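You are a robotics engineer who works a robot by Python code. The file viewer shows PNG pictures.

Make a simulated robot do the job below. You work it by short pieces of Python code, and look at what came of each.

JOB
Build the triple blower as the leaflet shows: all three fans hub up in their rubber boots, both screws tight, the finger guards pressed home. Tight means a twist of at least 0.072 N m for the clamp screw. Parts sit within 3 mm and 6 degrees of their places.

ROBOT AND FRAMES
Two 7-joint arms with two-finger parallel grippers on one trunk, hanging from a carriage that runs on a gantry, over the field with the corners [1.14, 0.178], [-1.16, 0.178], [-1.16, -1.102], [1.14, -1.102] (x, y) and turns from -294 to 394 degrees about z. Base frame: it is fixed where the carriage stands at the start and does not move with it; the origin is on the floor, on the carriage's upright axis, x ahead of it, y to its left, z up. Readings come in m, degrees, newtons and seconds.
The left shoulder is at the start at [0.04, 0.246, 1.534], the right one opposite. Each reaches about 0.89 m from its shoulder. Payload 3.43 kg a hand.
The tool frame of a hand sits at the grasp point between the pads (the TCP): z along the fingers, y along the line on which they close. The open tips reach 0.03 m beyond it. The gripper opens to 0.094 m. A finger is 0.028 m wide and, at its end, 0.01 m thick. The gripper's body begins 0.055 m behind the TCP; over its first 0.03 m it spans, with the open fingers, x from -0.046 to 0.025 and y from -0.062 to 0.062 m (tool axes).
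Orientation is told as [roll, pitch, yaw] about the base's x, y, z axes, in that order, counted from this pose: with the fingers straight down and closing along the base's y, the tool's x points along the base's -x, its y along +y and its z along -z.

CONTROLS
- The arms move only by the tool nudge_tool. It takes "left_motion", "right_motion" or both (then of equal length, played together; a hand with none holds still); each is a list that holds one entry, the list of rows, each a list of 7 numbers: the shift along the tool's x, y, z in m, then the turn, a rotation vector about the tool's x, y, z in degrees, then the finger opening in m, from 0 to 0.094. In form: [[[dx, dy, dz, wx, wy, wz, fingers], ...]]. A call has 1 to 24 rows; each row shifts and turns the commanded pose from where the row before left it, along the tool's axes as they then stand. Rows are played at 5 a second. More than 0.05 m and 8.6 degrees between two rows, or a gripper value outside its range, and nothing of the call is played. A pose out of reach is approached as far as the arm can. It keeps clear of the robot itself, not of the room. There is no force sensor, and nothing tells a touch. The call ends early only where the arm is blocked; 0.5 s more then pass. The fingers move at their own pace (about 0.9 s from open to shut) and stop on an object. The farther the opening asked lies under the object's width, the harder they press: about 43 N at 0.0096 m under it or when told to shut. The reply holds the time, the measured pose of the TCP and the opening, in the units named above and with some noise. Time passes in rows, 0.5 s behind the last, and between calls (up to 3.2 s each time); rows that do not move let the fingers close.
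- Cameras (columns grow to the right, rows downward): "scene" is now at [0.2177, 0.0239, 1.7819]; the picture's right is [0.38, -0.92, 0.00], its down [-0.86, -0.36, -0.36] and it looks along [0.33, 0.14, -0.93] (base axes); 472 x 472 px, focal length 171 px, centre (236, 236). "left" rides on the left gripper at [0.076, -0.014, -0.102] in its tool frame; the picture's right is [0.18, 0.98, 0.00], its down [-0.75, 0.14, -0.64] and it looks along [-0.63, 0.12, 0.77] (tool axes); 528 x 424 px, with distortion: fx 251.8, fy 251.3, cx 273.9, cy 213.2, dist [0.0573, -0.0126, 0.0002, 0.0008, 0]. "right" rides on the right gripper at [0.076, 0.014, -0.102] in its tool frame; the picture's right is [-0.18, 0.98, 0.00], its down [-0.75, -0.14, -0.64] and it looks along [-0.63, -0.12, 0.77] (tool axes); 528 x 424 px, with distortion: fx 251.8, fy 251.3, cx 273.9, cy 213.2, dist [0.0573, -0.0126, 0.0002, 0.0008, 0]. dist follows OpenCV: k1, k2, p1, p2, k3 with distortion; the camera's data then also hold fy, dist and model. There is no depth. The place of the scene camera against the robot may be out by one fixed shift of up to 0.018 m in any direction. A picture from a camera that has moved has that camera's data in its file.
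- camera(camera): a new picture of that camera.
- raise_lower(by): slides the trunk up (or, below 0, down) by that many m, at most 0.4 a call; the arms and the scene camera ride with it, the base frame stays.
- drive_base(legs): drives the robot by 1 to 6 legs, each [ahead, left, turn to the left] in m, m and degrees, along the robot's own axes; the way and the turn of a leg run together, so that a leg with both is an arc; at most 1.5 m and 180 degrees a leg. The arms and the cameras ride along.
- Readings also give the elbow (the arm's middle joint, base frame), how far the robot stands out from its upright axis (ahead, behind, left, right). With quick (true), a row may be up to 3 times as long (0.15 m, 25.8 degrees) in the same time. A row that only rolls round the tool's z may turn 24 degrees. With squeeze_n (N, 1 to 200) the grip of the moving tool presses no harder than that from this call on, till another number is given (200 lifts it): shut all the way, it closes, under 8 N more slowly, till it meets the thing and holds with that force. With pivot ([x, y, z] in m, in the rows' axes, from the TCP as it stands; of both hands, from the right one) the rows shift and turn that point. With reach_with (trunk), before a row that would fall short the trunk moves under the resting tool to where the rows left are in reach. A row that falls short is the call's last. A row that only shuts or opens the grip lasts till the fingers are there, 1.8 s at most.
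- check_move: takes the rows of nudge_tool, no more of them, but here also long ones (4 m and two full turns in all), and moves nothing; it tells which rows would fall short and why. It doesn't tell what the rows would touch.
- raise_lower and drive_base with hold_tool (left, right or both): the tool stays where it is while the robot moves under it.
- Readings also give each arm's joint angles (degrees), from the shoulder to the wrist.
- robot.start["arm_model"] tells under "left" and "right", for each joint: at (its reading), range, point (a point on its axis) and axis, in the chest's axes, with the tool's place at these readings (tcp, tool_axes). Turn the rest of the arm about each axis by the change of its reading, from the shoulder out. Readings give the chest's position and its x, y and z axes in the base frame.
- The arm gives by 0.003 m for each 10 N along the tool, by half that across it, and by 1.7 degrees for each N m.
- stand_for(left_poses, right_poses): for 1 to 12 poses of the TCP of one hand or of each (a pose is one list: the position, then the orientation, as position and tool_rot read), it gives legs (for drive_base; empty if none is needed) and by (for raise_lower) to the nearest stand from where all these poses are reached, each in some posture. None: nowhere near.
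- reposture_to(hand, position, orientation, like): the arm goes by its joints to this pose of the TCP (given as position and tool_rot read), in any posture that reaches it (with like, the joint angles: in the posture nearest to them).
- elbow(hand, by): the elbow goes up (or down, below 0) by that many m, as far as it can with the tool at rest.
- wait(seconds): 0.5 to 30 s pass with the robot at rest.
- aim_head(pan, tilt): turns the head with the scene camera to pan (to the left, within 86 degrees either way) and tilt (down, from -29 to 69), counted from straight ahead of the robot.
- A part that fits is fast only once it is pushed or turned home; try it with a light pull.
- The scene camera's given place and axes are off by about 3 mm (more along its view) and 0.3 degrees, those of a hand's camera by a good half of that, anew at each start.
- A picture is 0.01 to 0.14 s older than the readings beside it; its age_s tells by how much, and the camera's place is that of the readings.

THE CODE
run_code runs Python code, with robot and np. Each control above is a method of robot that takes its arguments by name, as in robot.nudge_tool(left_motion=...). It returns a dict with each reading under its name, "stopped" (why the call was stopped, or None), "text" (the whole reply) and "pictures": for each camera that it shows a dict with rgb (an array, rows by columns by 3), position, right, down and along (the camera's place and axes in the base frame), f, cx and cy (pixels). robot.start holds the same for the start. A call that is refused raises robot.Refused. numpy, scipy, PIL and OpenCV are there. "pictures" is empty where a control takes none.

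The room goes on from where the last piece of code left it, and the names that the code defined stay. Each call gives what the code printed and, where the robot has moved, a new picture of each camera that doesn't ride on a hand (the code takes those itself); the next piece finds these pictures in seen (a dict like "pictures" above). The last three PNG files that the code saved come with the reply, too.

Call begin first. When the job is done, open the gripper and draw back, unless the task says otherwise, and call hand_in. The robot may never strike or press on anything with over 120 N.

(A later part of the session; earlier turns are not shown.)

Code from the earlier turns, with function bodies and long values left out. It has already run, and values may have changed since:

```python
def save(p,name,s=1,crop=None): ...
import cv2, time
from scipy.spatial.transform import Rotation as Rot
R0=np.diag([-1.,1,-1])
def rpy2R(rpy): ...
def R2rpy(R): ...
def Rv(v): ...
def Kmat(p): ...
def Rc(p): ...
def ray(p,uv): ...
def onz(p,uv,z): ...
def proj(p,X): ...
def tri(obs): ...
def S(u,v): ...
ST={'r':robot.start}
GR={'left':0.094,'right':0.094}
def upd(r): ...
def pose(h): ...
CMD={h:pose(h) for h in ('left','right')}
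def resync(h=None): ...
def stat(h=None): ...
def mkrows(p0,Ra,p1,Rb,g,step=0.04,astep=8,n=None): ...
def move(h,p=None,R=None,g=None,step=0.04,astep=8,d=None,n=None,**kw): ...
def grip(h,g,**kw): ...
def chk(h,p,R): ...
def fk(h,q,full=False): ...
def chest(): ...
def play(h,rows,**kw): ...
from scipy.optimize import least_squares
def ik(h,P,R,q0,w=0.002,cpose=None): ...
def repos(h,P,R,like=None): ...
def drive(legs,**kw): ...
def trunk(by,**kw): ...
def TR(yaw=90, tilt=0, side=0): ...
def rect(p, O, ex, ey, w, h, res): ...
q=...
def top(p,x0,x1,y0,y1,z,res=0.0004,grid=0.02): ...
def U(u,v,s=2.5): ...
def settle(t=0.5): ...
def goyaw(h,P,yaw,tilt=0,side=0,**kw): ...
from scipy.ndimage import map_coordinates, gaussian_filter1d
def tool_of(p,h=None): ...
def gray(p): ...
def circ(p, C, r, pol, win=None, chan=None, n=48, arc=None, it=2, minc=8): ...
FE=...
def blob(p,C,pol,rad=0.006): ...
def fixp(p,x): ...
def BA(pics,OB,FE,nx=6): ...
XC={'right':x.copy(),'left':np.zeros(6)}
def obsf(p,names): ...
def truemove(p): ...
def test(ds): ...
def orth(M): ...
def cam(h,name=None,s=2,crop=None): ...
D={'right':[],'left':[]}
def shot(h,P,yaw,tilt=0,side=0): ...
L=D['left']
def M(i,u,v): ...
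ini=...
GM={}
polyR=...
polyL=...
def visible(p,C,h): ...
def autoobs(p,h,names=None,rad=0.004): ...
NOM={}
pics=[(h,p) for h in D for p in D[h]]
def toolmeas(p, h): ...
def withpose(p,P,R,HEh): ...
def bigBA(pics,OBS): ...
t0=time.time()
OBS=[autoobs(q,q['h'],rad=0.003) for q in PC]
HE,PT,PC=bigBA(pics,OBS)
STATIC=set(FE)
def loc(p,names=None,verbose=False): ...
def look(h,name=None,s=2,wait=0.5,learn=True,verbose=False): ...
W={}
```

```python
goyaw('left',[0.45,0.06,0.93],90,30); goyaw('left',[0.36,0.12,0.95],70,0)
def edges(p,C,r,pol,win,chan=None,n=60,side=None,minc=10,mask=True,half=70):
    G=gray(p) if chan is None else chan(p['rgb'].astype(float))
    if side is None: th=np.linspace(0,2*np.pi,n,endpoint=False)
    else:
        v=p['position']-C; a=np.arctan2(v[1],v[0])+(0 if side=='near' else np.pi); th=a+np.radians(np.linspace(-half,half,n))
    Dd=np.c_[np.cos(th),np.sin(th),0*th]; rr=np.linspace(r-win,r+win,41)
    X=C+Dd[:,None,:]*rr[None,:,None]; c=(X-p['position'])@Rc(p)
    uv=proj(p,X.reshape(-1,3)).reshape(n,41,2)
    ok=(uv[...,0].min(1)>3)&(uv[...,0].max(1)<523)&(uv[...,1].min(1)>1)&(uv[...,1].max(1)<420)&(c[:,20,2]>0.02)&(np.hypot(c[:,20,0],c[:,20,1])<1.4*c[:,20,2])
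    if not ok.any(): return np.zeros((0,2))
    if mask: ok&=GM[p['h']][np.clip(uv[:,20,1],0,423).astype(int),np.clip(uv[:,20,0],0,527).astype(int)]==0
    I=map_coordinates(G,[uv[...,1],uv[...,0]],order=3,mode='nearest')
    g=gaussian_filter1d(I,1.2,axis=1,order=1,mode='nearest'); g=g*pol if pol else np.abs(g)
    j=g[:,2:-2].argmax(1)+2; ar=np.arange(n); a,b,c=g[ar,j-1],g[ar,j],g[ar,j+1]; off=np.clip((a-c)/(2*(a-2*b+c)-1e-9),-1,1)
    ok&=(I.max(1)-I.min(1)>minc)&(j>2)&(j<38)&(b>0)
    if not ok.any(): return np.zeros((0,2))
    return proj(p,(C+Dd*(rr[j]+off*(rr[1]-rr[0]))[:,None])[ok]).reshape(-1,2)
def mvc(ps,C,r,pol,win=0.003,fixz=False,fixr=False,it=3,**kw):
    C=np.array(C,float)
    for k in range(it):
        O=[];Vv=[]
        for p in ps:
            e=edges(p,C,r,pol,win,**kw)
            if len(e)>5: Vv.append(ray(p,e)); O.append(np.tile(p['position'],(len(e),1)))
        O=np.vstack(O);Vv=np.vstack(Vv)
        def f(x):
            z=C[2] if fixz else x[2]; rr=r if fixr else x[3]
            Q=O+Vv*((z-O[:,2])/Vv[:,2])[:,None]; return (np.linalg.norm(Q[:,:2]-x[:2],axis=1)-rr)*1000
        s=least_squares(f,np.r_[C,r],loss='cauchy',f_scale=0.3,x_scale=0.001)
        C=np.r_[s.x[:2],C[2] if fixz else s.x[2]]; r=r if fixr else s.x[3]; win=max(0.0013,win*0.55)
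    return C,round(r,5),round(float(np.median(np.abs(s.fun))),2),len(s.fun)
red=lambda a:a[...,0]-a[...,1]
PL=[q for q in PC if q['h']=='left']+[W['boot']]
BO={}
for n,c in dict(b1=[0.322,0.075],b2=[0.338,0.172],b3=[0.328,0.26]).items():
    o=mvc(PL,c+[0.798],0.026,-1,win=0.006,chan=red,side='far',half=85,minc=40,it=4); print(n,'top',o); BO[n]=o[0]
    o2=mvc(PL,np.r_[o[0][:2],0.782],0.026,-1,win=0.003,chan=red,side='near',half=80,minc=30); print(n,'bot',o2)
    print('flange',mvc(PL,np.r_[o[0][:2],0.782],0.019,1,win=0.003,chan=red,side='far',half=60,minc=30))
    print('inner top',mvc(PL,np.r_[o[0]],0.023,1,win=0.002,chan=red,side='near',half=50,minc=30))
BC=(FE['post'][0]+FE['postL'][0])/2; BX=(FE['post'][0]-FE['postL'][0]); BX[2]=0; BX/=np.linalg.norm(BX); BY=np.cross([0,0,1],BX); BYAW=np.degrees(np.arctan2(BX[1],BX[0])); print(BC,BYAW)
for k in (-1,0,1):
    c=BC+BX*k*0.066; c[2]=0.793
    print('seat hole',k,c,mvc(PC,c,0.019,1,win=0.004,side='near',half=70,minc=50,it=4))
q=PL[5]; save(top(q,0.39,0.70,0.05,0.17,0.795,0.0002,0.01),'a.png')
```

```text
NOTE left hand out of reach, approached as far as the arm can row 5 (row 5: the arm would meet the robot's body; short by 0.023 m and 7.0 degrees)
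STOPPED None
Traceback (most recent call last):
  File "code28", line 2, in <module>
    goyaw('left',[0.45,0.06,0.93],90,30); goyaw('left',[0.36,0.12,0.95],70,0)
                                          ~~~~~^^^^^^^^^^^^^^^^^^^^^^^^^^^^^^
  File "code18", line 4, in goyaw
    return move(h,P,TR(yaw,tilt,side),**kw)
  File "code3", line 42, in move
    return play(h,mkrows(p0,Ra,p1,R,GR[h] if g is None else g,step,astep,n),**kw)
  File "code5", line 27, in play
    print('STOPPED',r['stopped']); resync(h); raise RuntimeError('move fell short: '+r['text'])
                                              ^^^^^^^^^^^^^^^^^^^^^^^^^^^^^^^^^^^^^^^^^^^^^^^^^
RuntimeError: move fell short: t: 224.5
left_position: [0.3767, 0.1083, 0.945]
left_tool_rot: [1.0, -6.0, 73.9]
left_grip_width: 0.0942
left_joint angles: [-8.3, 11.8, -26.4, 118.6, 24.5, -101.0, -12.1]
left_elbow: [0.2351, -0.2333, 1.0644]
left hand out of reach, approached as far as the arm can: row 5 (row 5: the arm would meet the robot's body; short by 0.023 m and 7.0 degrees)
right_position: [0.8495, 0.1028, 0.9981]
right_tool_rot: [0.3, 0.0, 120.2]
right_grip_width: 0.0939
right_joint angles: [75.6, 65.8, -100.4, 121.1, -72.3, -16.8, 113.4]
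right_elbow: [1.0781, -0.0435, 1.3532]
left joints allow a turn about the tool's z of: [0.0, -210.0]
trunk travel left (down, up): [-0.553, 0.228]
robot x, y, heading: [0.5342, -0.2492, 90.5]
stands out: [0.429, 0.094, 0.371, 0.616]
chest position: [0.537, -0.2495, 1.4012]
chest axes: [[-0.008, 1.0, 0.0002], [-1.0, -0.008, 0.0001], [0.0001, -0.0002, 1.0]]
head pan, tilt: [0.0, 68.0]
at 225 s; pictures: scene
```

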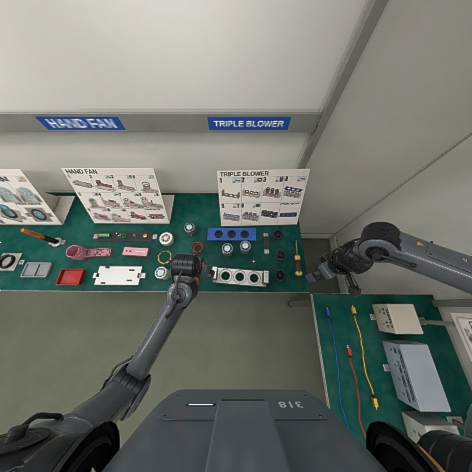

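```python
goyaw('left',[0.37,0.13,1.0],74,25); stat('left')
P=[0.34,0.10,1.02]
q,e=ik('left',P,TR(60,15),[70,50,-100,110,-65,-25,120]); print(q,e)
repos('left',P,TR(60,15),q)
def edges(p,C,r,pol,win,chan=None,n=60,side=None,minc=10,mask=True,half=70):
    G=gray(p) if chan is None else chan(p['rgb'].astype(float))
    if side is None: th=np.linspace(0,2*np.pi,n,endpoint=False)
    else:
        v=p['position']-C; a=np.arctan2(v[1],v[0])+(0 if side=='near' else np.pi); th=a+np.radians(np.linspace(-half,half,n))
    Dd=np.c_[np.cos(th),np.sin(th),0*th]; rr=np.linspace(r-win,r+win,41)
    X=C+Dd[:,None,:]*rr[None,:,None]; c=(X-p['position'])@Rc(p)
    uv=proj(p,X.reshape(-1,3)).reshape(n,41,2)
    ok=(uv[...,0].min(1)>3)&(uv[...,0].max(1)<523)&(uv[...,1].min(1)>1)&(uv[...,1].max(1)<420)&(c[:,20,2]>0.02)&(np.hypot(c[:,20,0],c[:,20,1])<1.4*c[:,20,2])
    if not ok.any(): return np.zeros((0,2))
    if mask: ok&=GM[p['h']][np.clip(uv[:,20,1],0,423).astype(int),np.clip(uv[:,20,0],0,527).astype(int)]==0
    I=map_coordinates(G,[uv[...,1],uv[...,0]],order=3,mode='nearest')
    g=gaussian_filter1d(I,1.2,axis=1,order=1,mode='nearest'); g=g*pol if pol else np.abs(g)
    j=g[:,2:-2].argmax(1)+2; ar=np.arange(n); a,b,c=g[ar,j-1],g[ar,j],g[ar,j+1]; off=np.clip((a-c)/(2*(a-2*b+c)-1e-9),-1,1)
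    ok&=(I.max(1)-I.min(1)>minc)&(j>2)&(j<38)&(b>0)
    if not ok.any(): return np.zeros((0,2))
    return proj(p,(C+Dd*(rr[j]+off*(rr[1]-rr[0]))[:,None])[ok]).reshape(-1,2)
def mvc(ps,C,r,pol,win=0.003,fixz=False,fixr=False,it=3,**kw):
    C=np.array(C,float)
    for k in range(it):
        O=[];Vv=[]
        for p in ps:
            e=edges(p,C,r,pol,win,**kw)
            if len(e)>5: Vv.append(ray(p,e)); O.append(np.tile(p['position'],(len(e),1)))
        O=np.vstack(O);Vv=np.vstack(Vv)
        def f(x):
            z=C[2] if fixz else x[2]; rr=r if fixr else x[3]
            Q=O+Vv*((z-O[:,2])/Vv[:,2])[:,None]; return (np.linalg.norm(Q[:,:2]-x[:2],axis=1)-rr)*1000
        s=least_squares(f,np.r_[C,r],loss='cauchy',f_scale=0.3,x_scale=0.001)
        C=np.r_[s.x[:2],C[2] if fixz else s.x[2]]; r=r if fixr else s.x[3]; win=max(0.0013,win*0.55)
    return C,round(r,5),round(float(np.median(np.abs(s.fun))),2),len(s.fun)
red=lambda a:a[...,0]-a[...,1]
PL=[q for q in PC if q['h']=='left']+[W['boot']]
BO={}
for n,c in dict(b1=[0.322,0.075],b2=[0.338,0.172],b3=[0.328,0.26]).items():
    o=mvc(PL,c+[0.798],0.026,-1,win=0.006,chan=red,side='far',half=85,minc=40,it=4); print(n,'top',o); BO[n]=o[0]
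    o2=mvc(PL,np.r_[o[0][:2],0.782],0.026,-1,win=0.003,chan=red,side='near',half=80,minc=30); print(n,'bot',o2)
    print('flange',mvc(PL,np.r_[o[0][:2],0.782],0.019,1,win=0.003,chan=red,side='far',half=60,minc=30))
    print('inner top',mvc(PL,np.r_[o[0]],0.023,1,win=0.002,chan=red,side='near',half=50,minc=30))
BC=(FE['post'][0]+FE['postL'][0])/2; BX=(FE['post'][0]-FE['postL'][0]); BX[2]=0; BX/=np.linalg.norm(BX); BY=np.cross([0,0,1],BX); BYAW=np.degrees(np.arctan2(BX[1],BX[0])); print(BC,BYAW)
for k in (-1,0,1):
    c=BC+BX*k*0.066; c[2]=0.793
    print('seat hole',k,c,mvc(PC,c,0.019,1,win=0.004,side='near',half=70,minc=50,it=4))
q=PL[5]; save(top(q,0.39,0.70,0.05,0.17,0.795,0.0002,0.01),'a.png')
```

```text
left [0.3716, 0.131, 1.0014] [-0.3, -24.9, 74.0] w 0.0942 q [-16.0, 5.9, -19.1, 129.6, 25.3, -87.6, -22.0] err mm [1.6 1.  1.4]
[  75.0254   55.4804 -100.2342  131.3576  -65.7212  -31.1375  128.4269] 6.643229797362305e-05
left [0.3401, 0.0996, 1.0182] [-0.2, -15.2, 60.0] w 0.0942 q [75.4, 55.9, -100.4, 131.7, -65.5, -30.8, 128.3] err mm [ 0.1 -0.4 -1.8]
b1 top (array([0.3146, 0.0788, 0.7948]), np.float64(0.02938), 0.14, 295)
b1 bot (array([0.3147, 0.0788, 0.7951]), np.float64(0.02937), 0.18, 360)
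flange (array([0.3147, 0.0786, 0.7797]), np.float64(0.02185), 0.17, 352)
inner top (array([0.3147, 0.0785, 0.7932]), np.float64(0.02525), 0.16, 437)
b2 top (array([0.3319, 0.172 , 0.7954]), np.float64(0.02919), 0.12, 663)
b2 bot (array([0.3319, 0.172 , 0.7945]), np.float64(0.0293), 0.18, 806)
flange (array([0.3318, 0.172 , 0.7803]), np.float64(0.02134), 0.15, 694)
inner top (array([0.3316, 0.172 , 0.791 ]), np.float64(0.02399), 0.23, 799)
b3 top (array([0.3209, 0.2587, 0.7953]), np.float64(0.02927), 0.13, 539)
b3 bot (array([0.3206, 0.2586, 0.7939]), np.float64(0.02953), 0.2, 681)
flange (array([0.3208, 0.2586, 0.7803]), np.float64(0.02142), 0.14, 597)
inner top (array([0.3207, 0.2586, 0.7826]), np.float64(0.02144), 0.15, 551)
[0.5429 0.108  0.8624] -4.291774826110141
seat hole -1 [0.477  0.1129 0.793 ] (array([0.4732, 0.1132, 0.7918]), np.float64(0.0217), 0.13, 1323)
seat hole 0 [0.5429 0.108  0.793 ] (array([0.5429, 0.108 , 0.7919]), np.float64(0.02175), 0.13, 1666)
seat hole 1 [0.6087 0.1031 0.793 ] (array([0.6127, 0.1028, 0.792 ]), np.float64(0.02176), 0.14, 1343)
at 230 s; pictures: scene, a.png
```

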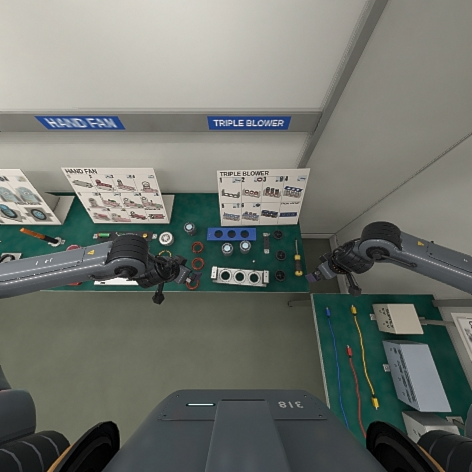

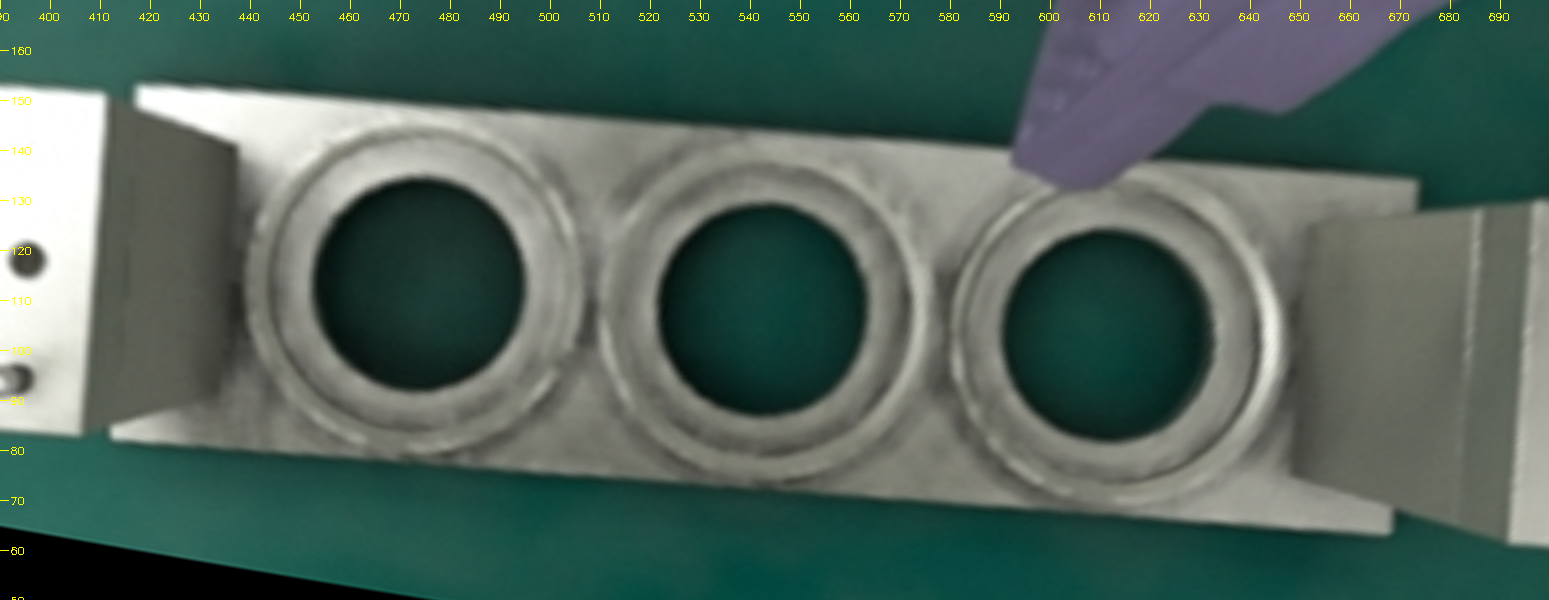

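```python
def ring(C,r,n=72,Rm=None):
    th=np.linspace(0,2*np.pi,n); X=r*np.c_[np.cos(th),np.sin(th),0*th]
    if Rm is not None: X=X@Rm.T
    return np.array(C)+X
def over(p,curves,name=None,s=4,crop=None,pad=25,flip=True,gain=1.0,dots=True):
    allp=np.vstack([proj(p,c).reshape(-1,2) for c in curves]) if curves else None
    if crop is None: crop=(max(0,int(allp[:,0].min()-pad)),max(0,int(allp[:,1].min()-pad)),min(528,int(allp[:,0].max()+pad)),min(424,int(allp[:,1].max()+pad)))
    x0,y0,x1,y1=crop
    im=cv2.resize(np.clip(p['rgb'][y0:y1,x0:x1]*gain,0,255).astype(np.uint8),None,fx=s,fy=s,interpolation=cv2.INTER_CUBIC)
    cols=[(255,255,0),(0,255,255),(255,0,255),(0,255,0),(255,128,0),(80,160,255)]
    for k,c in enumerate(curves):
        uv=((proj(p,c).reshape(-1,2)-[x0,y0]+0.5)*s-0.5)
        for u in uv: cv2.circle(im,(int(round(u[0]*16)),int(round(u[1]*16))),18 if len(uv)>3 else 40,cols[k%6],-1,cv2.LINE_AA,4)
    if flip: im=np.ascontiguousarray(np.rot90(im,2))
    if name: save(im,name)
    return im
SEAT=[np.r_[(BC+BX*k*0.07)[:2],0.792] for k in (-1,0,1)]
ez=np.array([0,0,1.])
c=SEAT[1]
over(W['base'],[ring(c,0.0335),ring(c+ez*0.005,0.0335),ring(c,0.0297),ring(c,0.0218)],'a.png',8,pad=10)
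c=np.r_[BO['b1'][:2],0.780]
over(W['boot'],[ring(c,0.029),ring(c+ez*0.016,0.029),ring(c+ez*0.016,0.0258),ring(c+ez*0.002,0.0215)],'b.png',6,pad=10)
cA=np.r_[FE['hubA'][0][:2],0.78];cB=np.r_[FE['hubB'][0][:2],0.78]
over(W['base'],[ring(cA,0.025),ring(cA+ez*0.068,0.025),ring(cB,0.025),ring(cB+ez*0.068,0.025)],'c.png',7,pad=25)
for n in ('hubA','hubB','hubC'):
    print(n,mvc(PC,FE[n][0],0.025,-1,win=0.002,side='far',half=80,minc=40))
```

```text
hubA (array([0.4809, 0.2369, 0.8474]), np.float64(0.02566), 0.15, 1233)
hubB (array([0.5699, 0.2508, 0.8478]), np.float64(0.02538), 0.14, 1102)
hubC (array([0.2827, 0.3502, 0.8481]), np.float64(0.02504), 0.15, 151)
at 230 s; pictures: a.png, b.png, c.png
```

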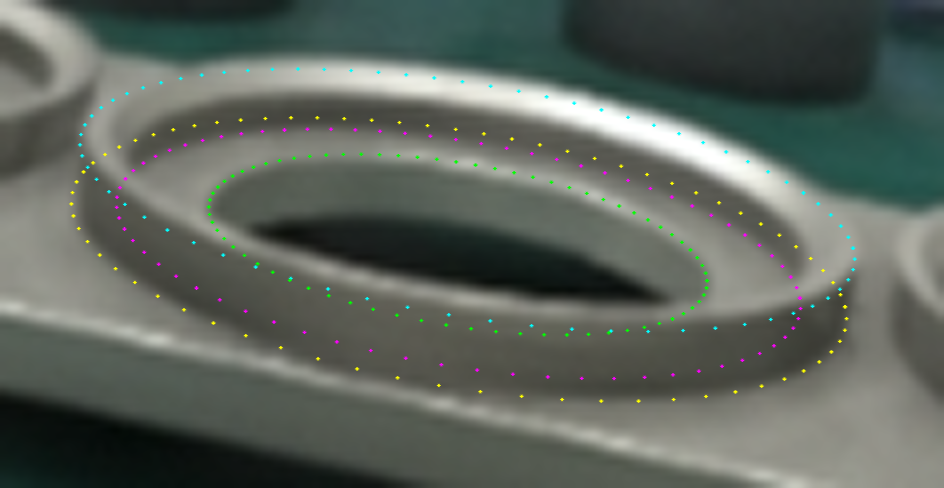

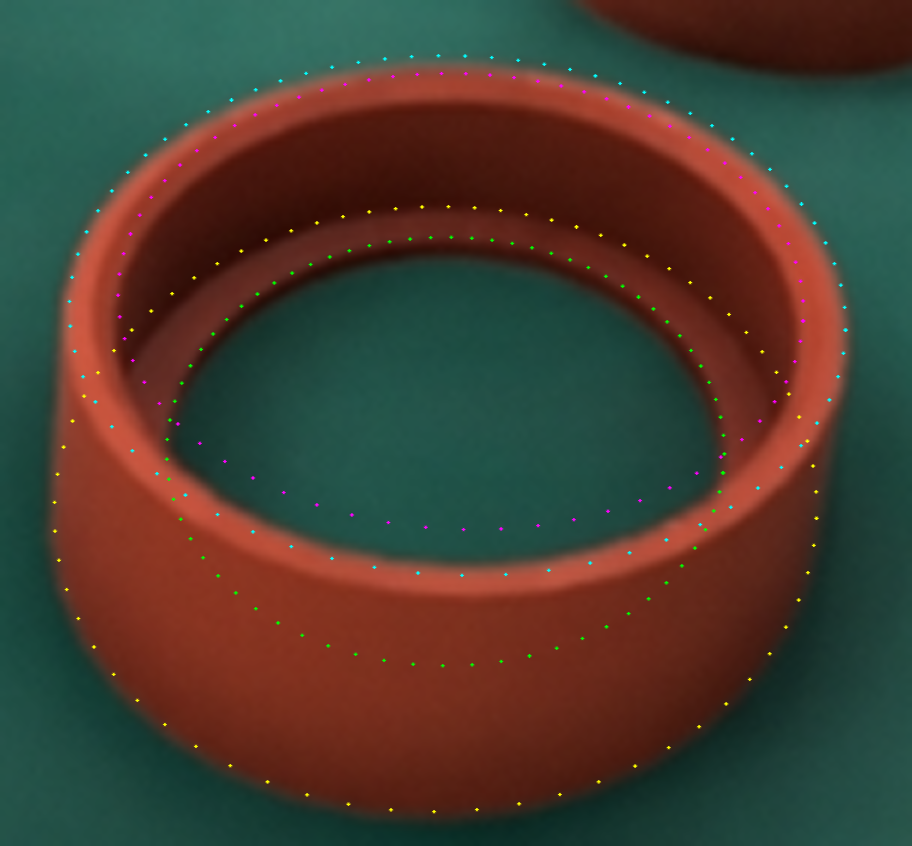

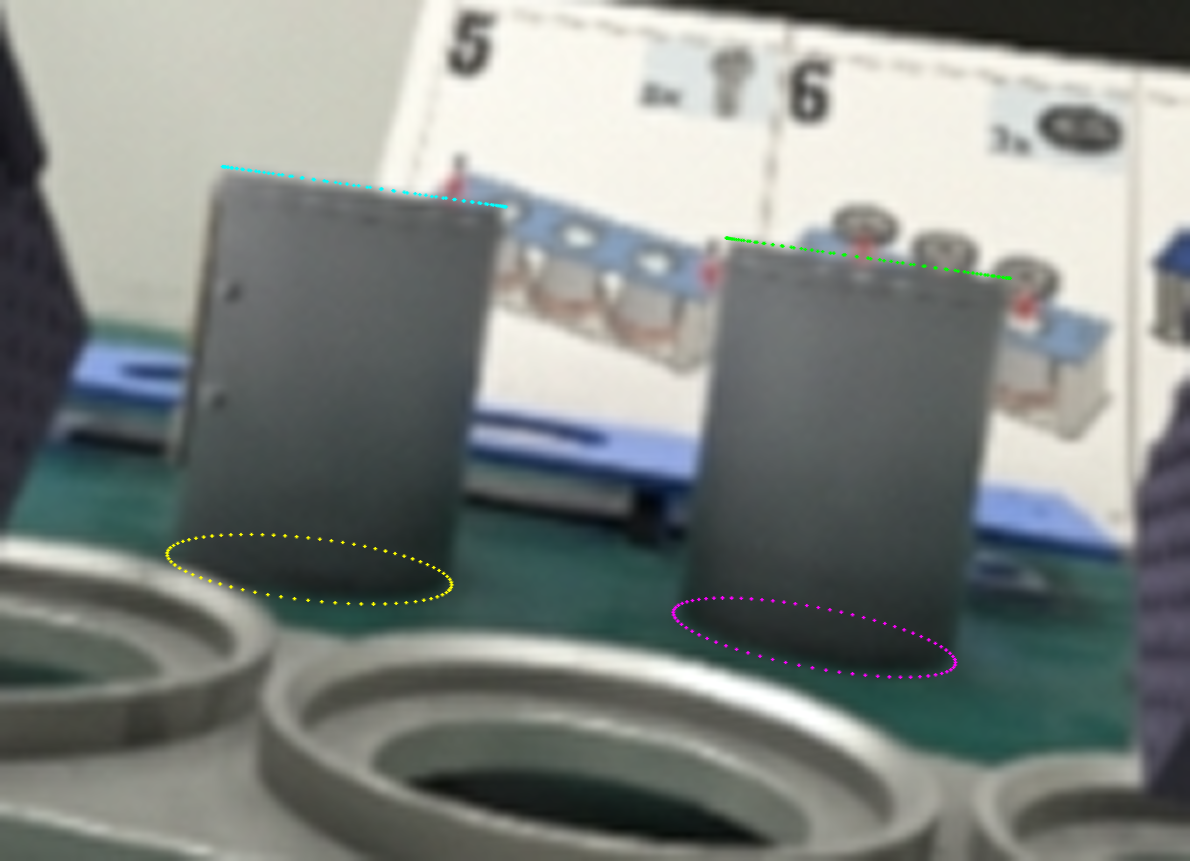

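```python
def toolcam(p):
    return withpose(p,np.zeros(3),np.eye(3),HE[p['h']])
def ony(p,uv,y):
    v=ray(p,uv); o=p['position']; return o+v*((y-o[1])/v[...,1])[...,None]
q=toolcam(W['base']); w=q['w']/2
def Bp(u,v,s=3,H=280): return (527-((u+.5)/s-.5),H-1-((v+.5)/s-.5))
for uv in [(514,352),(560,246),(540,180)]: print(ony(q,Bp(*uv),w))
for uv in [(1012,440),(1008,305),(1045,370)]: print(ony(q,Bp(*uv),-w))
def finger(w,sgn,x=0.007,z=0.03):
    pts=[(x,z),(-x,z),(-0.014,0.012),(-0.014,-0.03),(0.014,-0.03),(0.014,0.012),(x,z)]
    return np.vstack([np.linspace([a[0],sgn*w/2,a[1]],[b[0],sgn*w/2,b[1]],12) for a,b in zip(pts[:-1],pts[1:])])
goyaw('left',[0.33,0.10,0.98],30,0)
grip('left',0.03); p1=look('left'); grip('left',0.0); p2=look('left'); grip('left',0.08)
ims=[over(toolcam(p),[finger(p['w'],1),finger(p['w'],-1)],None,5,crop=(180,120,370,270),gain=1.6) for p in (p1,p2)]
print(p1['w'],p2['w'])
save(np.hstack(ims),'a.png')
```

```text
[0.0138 0.0471 0.0284]
[-0.0117  0.0471  0.0276]
[-0.0126  0.0471  0.007 ]
[ 0.0148 -0.0471  0.0263]
[-0.0133 -0.0471  0.0262]
[ 0.0121 -0.0471  0.0051]
0.0301 0.0
at 235 s; pictures: scene, a.png
```

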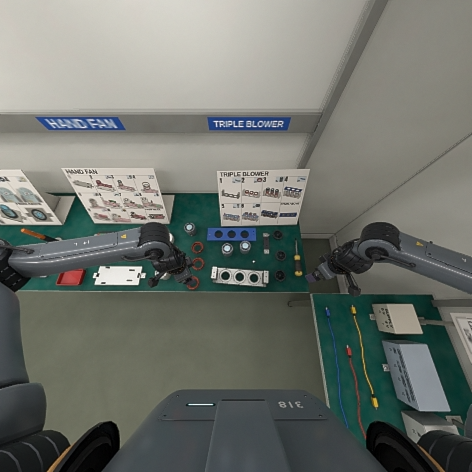

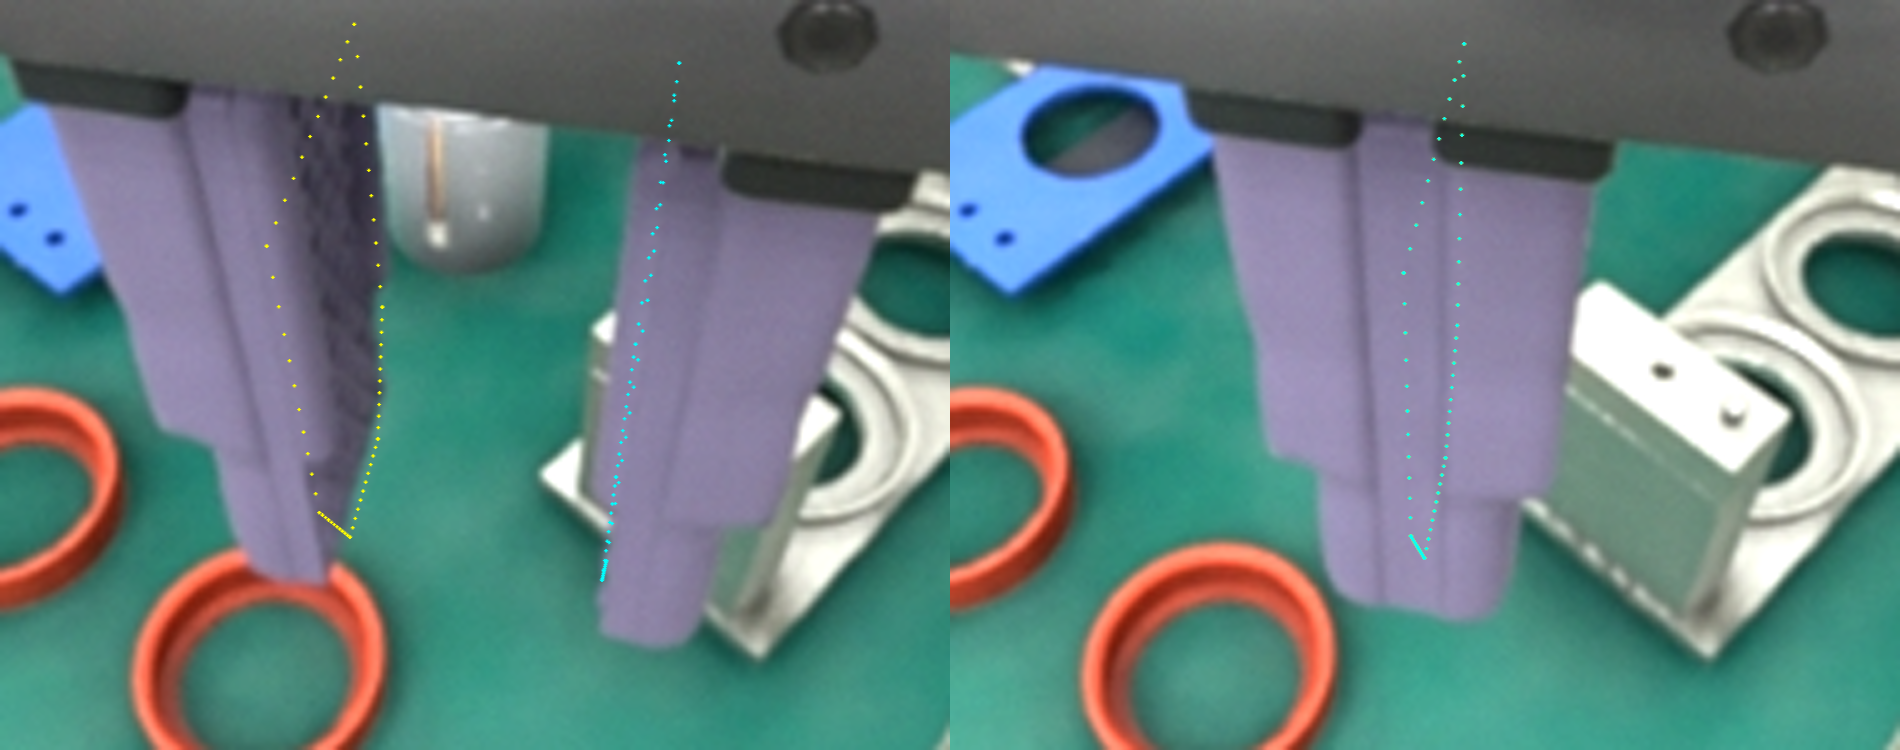

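```python
goyaw('left',[0.52,0.12,0.97],90,0); grip('left',0.02)
goyaw('right',[0.64,0.12,0.96],180,45); stat('right')
def fing(p,pl,x=0.014,z=0.03):
    P,R=pl['tool']; w=pl['w']; out=[]
    for s in (1,-1):
        for y in (w/2,w/2+0.01):
            pts=[(x,0.0),(x,z),(-x,z),(-x,0.0)]
            c=np.vstack([np.linspace([a[0],s*y,a[1]],[b[0],s*y,b[1]],10) for a,b in zip(pts[:-1],pts[1:])]); out.append(P+c@R.T)
    return out
ims=[]
for yaw in (90,0):
    goyaw('left',None,yaw); pl_=look('left'); pr_=look('right')
    u=proj(pr_,pl_['tool'][0]+[0,0,-0.01]).astype(int); ims.append(over(pr_,fing(pr_,pl_),None,7,crop=(u[0]-60,u[1]-50,u[0]+60,u[1]+70),gain=1.5))
save(np.hstack(ims),'a.png')
```

```text
NOTE left hand out of reach, approached as far as the arm can row 8 (row 8: joint 5, 7 at its end (1 is at the shoulder); short by 0.003 m and 1.0 degrees)
STOPPED None
Traceback (most recent call last):
  File "code32", line 2, in <module>
    goyaw('left',[0.52,0.12,0.97],90,0); grip('left',0.02)
    ~~~~~^^^^^^^^^^^^^^^^^^^^^^^^^^^^^^
  File "code18", line 4, in goyaw
    return move(h,P,TR(yaw,tilt,side),**kw)
  File "code3", line 42, in move
    return play(h,mkrows(p0,Ra,p1,R,GR[h] if g is None else g,step,astep,n),**kw)
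  File "code5", line 27, in play
    print('STOPPED',r['stopped']); resync(h); raise RuntimeError('move fell short: '+r['text'])
                                              ^^^^^^^^^^^^^^^^^^^^^^^^^^^^^^^^^^^^^^^^^^^^^^^^^
RuntimeError: move fell short: t: 237.3
left_position: [0.5179, 0.12, 0.9706]
left_tool_rot: [-0.1, -0.1, 89.1]
left_grip_width: 0.0797
left_joint angles: [68.5, 13.8, -94.4, 98.5, -83.5, -22.1, 172.8]
left_elbow: [0.2348, 0.1021, 1.2769]
left hand out of reach, approached as far as the arm can: row 8 (row 8: joint 5, 7 at its end (1 is at the shoulder); short by 0.003 m and 1.0 degrees)
right_position: [0.8496, 0.1029, 0.9982]
right_tool_rot: [0.3, 0.0, 120.2]
right_grip_width: 0.0939
right_joint angles: [75.7, 65.9, -100.4, 121.1, -72.4, -16.8, 113.4]
right_elbow: [1.0764, -0.0445, 1.357]
left joints allow a turn about the tool's z of: [360.0, 0.0]
trunk travel left (down, up): [-0.553, 0.228]
robot x, y, heading: [0.5342, -0.2492, 90.5]
stands out: [0.454, 0.094, 0.355, 0.616]
chest position: [0.5359, -0.249, 1.3991]
chest axes: [[-0.008, 1.0, 0.0001], [-1.0, -0.008, 0.0001], [0.0001, -0.0001, 1.0]]
head pan, tilt: [0.0, 68.0]
at 237 s; pictures: scene
```

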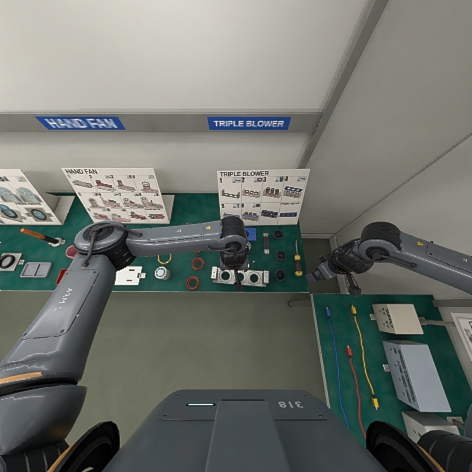

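```python
goyaw('left',[0.52,0.12,0.97],0,0); grip('left',0.02)
goyaw('right',[0.64,0.12,0.96],180,45); stat('right')
def fing(p,pl,x=0.014,z=0.03):
    P,R=pl['tool']; w=pl['w']; out=[]
    for s in (1,-1):
        for y in (w/2,w/2+0.01):
            pts=[(x,0.0),(x,z),(-x,z),(-x,0.0)]
            c=np.vstack([np.linspace([a[0],s*y,a[1]],[b[0],s*y,b[1]],10) for a,b in zip(pts[:-1],pts[1:])]); out.append(P+c@R.T)
    return out
ims=[]
for yaw in (0,-90):
    goyaw('left',None,yaw); pl_=look('left'); pr_=look('right')
    u=proj(pr_,pl_['tool'][0]+[0,0,-0.01]).astype(int); ims.append(over(pr_,fing(pr_,pl_),None,8,crop=(u[0]-50,max(0,u[1]-45),u[0]+50,max(0,u[1]-45)+100),gain=1.5))
save(np.hstack(ims),'a.png')
```

```text
right [0.6412, 0.119, 0.9583] [0.1, -44.8, 179.8] w 0.0939 q [61.2, 54.5, -101.8, 110.1, -27.7, 4.4, 43.7] err mm [ 1.2 -1.  -1.7]
at 249 s; pictures: scene, a.png
```

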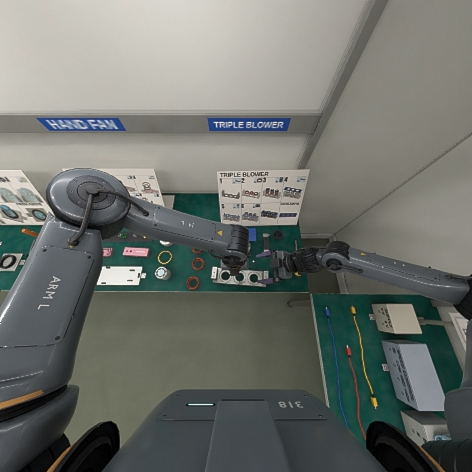

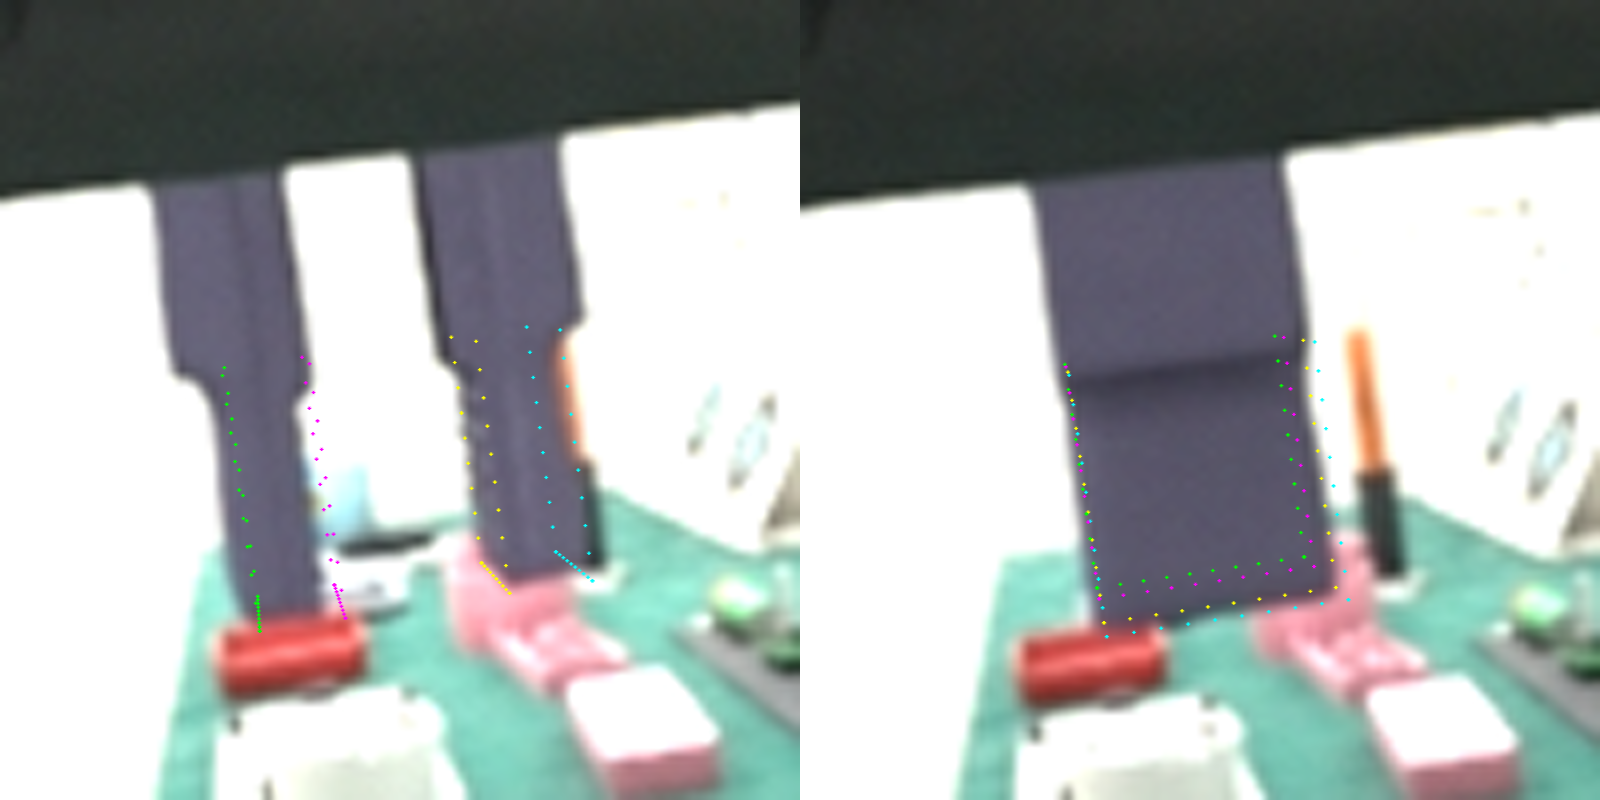

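```python
goyaw('right',[0.85,0.10,1.0],130)
TIP=0.029
def servo(h,P,R=None,tol=0.0007,n=3,step=0.04,v=True):
    P=np.array(P,float)
    if R is None: R=TGT[h]
    TGT[h]=R
    for i in range(n):
        move(h,P,R,step=step); q=look(h); e=q['tool'][0]-P
        ea=Rot.from_matrix(q['tool'][1]@R.T).as_rotvec(degrees=True)
        if v: print(' servo',(e*1000).round(2),ea.round(2),q['feat'])
        if np.abs(CMD[h][0]-P).max()<tol*0.6: break
    return q
TGT={}
RB=TR(BYAW)
goyaw('left',[0.40,0.10,0.95],BYAW); grip('left',0.076)
b=BO['b1']
q=servo('left',[b[0],b[1],0.86],RB)
print(mvc([q],np.r_[b[:2],0.795],0.0293,-1,fixz=True,chan=red,side='far',half=90,minc=40,mask=False))
q=servo('left',[b[0],b[1],0.7875+TIP],RB,step=0.02)
over(q,[ring(np.r_[b[:2],0.795],0.0293)],'a.png',5,pad=40)
```

```text
servo [-1.37 -0.82  0.74] [-0.13 -0.04  0.12] []
 servo [-0.6   0.54 -0.38] [-0.1   0.    0.09] []
(array([0.3144, 0.0787, 0.795 ]), np.float64(0.02919), 0.04, 60)
 servo [0.69 0.36 0.46] [-0.1   0.01  0.12] []
at 259 s; pictures: scene, a.png
```

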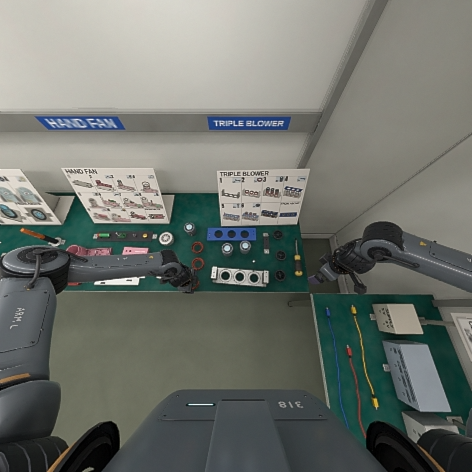

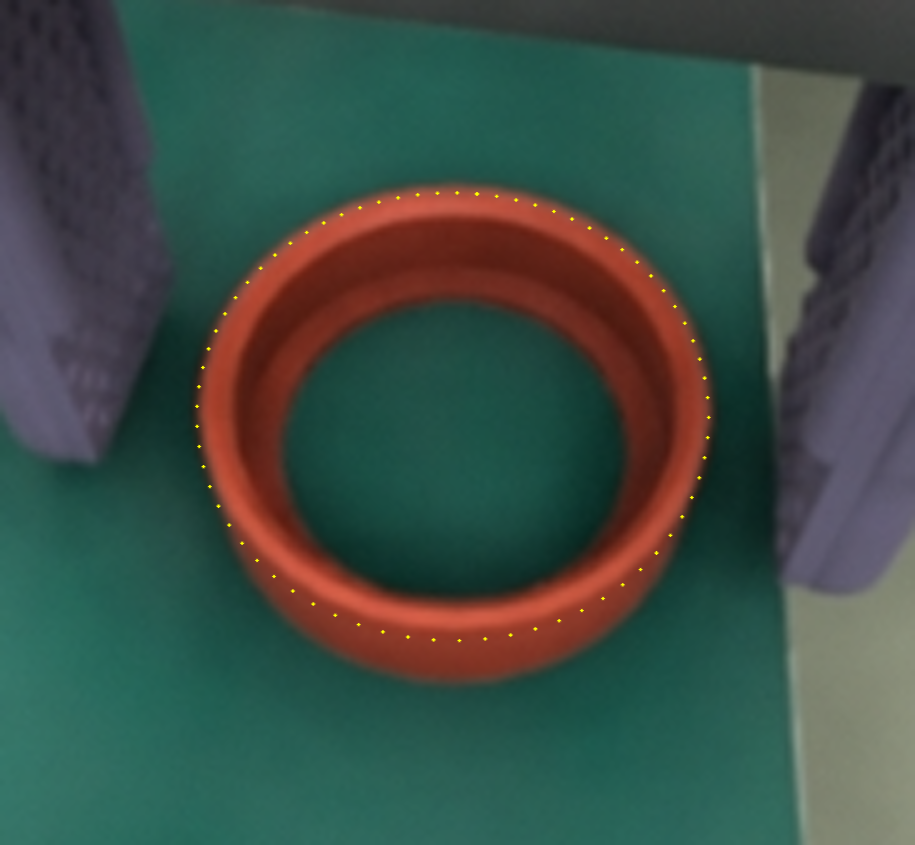

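```python
def tl(p):
    # camera in an upright tool frame: x,y,z = -xt, yt, -zt
    return withpose(p,np.zeros(3),R0,HE[p['h']])
def hold(h,n=1): play(h,[[0,0,0,0,0,0,GR[h]]]*n)
grip('left',0.0,squeeze_n=15); hold('left',2); stat('left')
move('left',d=[0,0,0.02],step=0.01); move('left',d=[0,0,0.075]); q=look('left'); stat('left')
def bootin(q,show=None):
    t=tl(q); o=mvc([t],[0,0,-0.0215],0.0293,-1,fixr=True,win=0.004,chan=red,side='far',half=100,minc=40,mask=False)
    o2=mvc([t],o[0]-[0,0,0.015],0.0293,-1,fixr=True,chan=red,side='near',half=60,minc=30,mask=False,win=0.002)
    o3=mvc([t],o[0]-[0,0,0.015],0.0215,1,fixr=True,chan=red,side='far',half=80,minc=30,mask=False,win=0.002)
    print(o,o2,o3)
    if show: over(t,[ring(o[0],0.0293),ring(o[0]-[0,0,0.015],0.0293),ring(o[0]-[0,0,0.015],0.0215)],show,5,pad=30)
    return o[0]
ob=bootin(q,'a.png')
```

```text
left [0.3152, 0.0791, 0.8171] [-0.3, 0.0, -4.4] w 0.0572 q [67.1, 38.0, -123.2, 99.3, -44.7, -24.6, 51.5] err mm [0.4 0.2 0.4]
left [0.3143, 0.0798, 0.9124] [-0.3, 0.0, -4.4] w 0.0572 q [77.0, 44.4, -119.7, 114.5, -57.1, -23.7, 60.5] err mm [-0.2  0.7  0.7]
(array([ 0.0025,  0.0005, -0.0239]), 0.0293, 0.11, 60) (array([ 0.0011,  0.0003, -0.0383]), 0.0293, 0.04, 60) (array([-0.0001,  0.    , -0.0361]), 0.0215, 0.05, 60)
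at 264 s; pictures: scene, a.png
```

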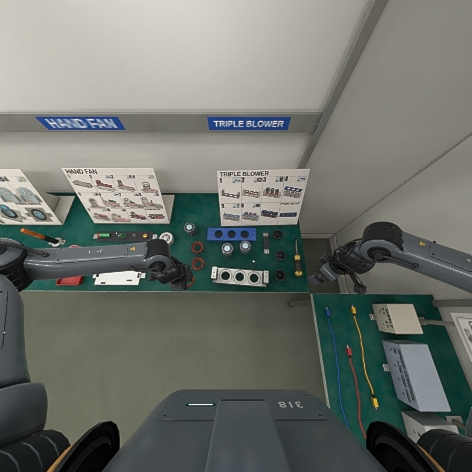

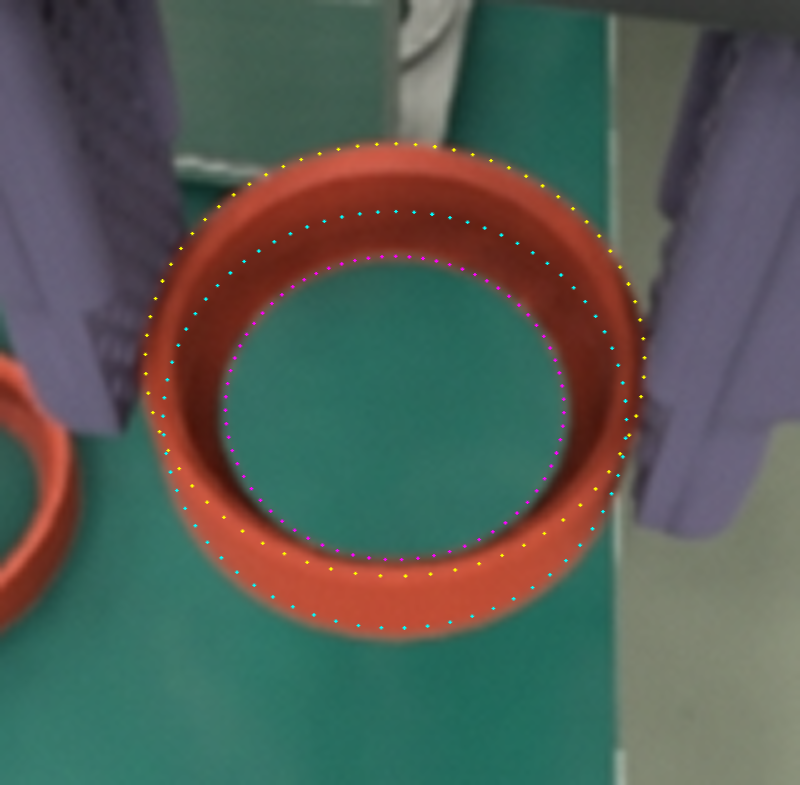

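```python
STATIC-={'hubA','hubB','hubC'}
def seatoff(q,ks):
    out=[]
    for k in ks:
        try:
            o=mvc([q],SEAT[k],0.02175,1,fixz=True,fixr=True,win=0.002,side='near',half=90,minc=40,mask=False); 
            print('  seat',k,((o[0]-SEAT[k])*1000).round(2),o[2:]); 
            if o[2]<0.15 and o[3]>25: out.append(o[0]-SEAT[k])
        except Exception as e: print('  seat',k,'unseen')
    return np.mean(out,0) if out else None
s=SEAT[2]
move('left',[0.33,0.09,0.93]); q=servo('left',[s[0],s[1],0.93],RB)
q=servo('left',[s[0],s[1],0.841],RB,step=0.03)
seatoff(q,[1,2])
P,R=q['tool']; bc=P+R@R0@np.array([0.0004,0.0002,-0.0367]); print(bc-s)
over(q,[ring(s+ez*0.006,0.0335),ring(bc,0.0293),ring(s,0.02175),ring(SEAT[1],0.02175)],'a.png',5,pad=20)
```

```text
servo [ 0.57 -2.42 -1.47] [-0.1  -0.01 -0.18] ['h1', 'h2', 'p1']
 servo [-0.1   0.33 -0.24] [-0.15  0.01 -0.19] ['h1', 'h2', 'p1']
 servo [-0.54 -0.14  0.01] [0.35 0.06 0.31] ['h2']
  seat 1 [ 0.16 -0.38  0.  ] (0.03, 25)
  seat 2 [-0.7  -1.25  0.  ] (0.15, 6)
[-0.0002  0.0003  0.0123]
at 270 s; pictures: scene, a.png
```

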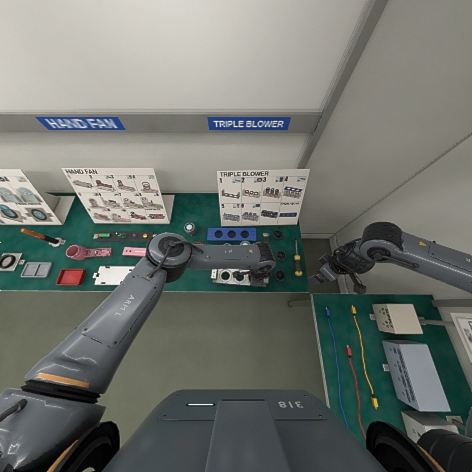

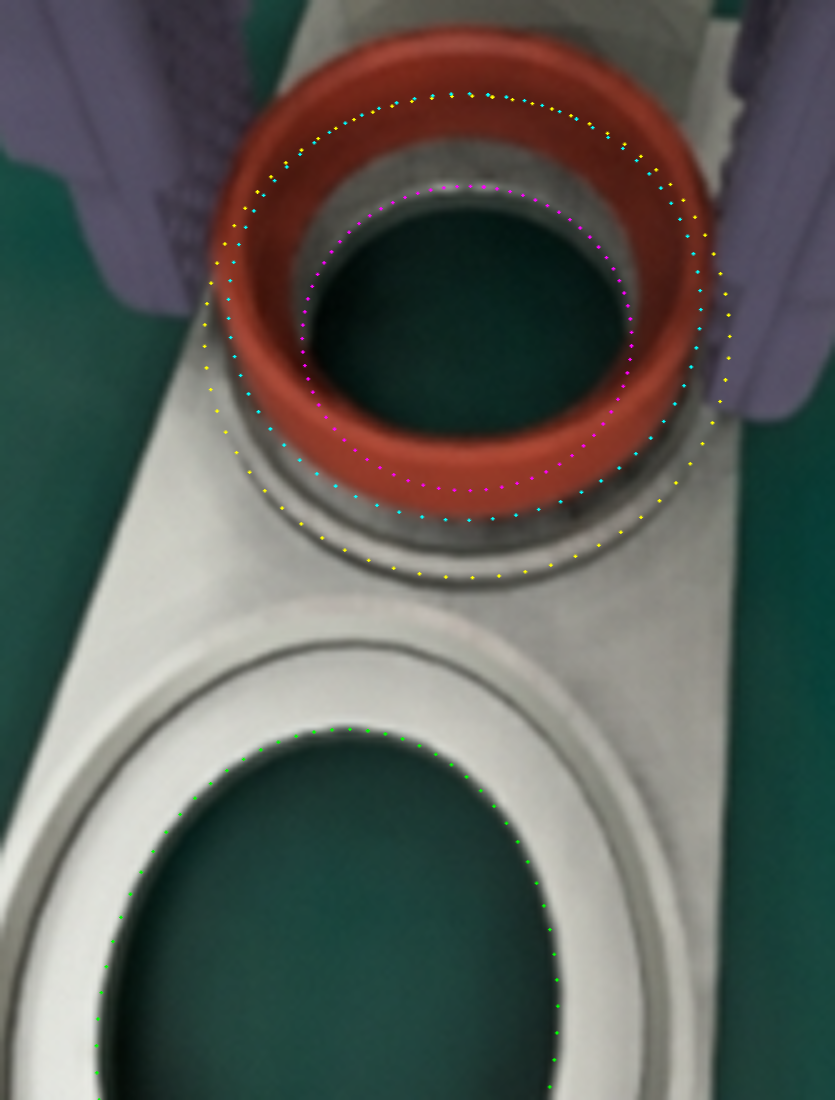

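```python
ims=[]
for z in (0.833,0.829,0.827):
    move('left',[s[0]-0.0002,s[1]-0.0003,z],step=0.004); q=look('left',learn=False); print(z,q['tool'][0],ST['r']['left_position'],q['w']); bootin(q)
    ims.append(over(q,[ring(s+ez*0.015,0.0293),ring(s,0.0293),ring(SEAT[1],0.02175)],None,3,crop=(180,20,370,240)))
save(np.hstack(ims),'a.png')
```

```text
0.833 [0.6129 0.1021 0.8336] [0.613, 0.1026, 0.8333] 0.0572
(array([ 0.0018,  0.0004, -0.0235]), 0.0293, 0.14, 60) (array([ 0.0012,  0.0001, -0.0379]), 0.0293, 0.04, 60) (array([-0.0004,  0.0001, -0.035 ]), 0.0215, 0.1, 60)
0.829 [0.6136 0.1025 0.8297] [0.6131, 0.1024, 0.8305] 0.0572
(array([ 0.0019,  0.0004, -0.0238]), 0.0293, 0.21, 60) (array([ 0.0033,  0.0013, -0.0422]), 0.0293, 0.16, 60) (array([ 0.0011,  0.0004, -0.0371]), 0.0215, 0.11, 60)
0.827 [0.6125 0.1031 0.8282] [0.6126, 0.1027, 0.8288] 0.0572
(array([ 0.0016,  0.0003, -0.0233]), 0.0293, 0.12, 60) (array([ 0.0009,  0.0008, -0.0386]), 0.0293, 0.17, 33) (array([ 0.0015,  0.0005, -0.0377]), 0.0215, 0.11, 60)
at 273 s; pictures: scene, a.png
```

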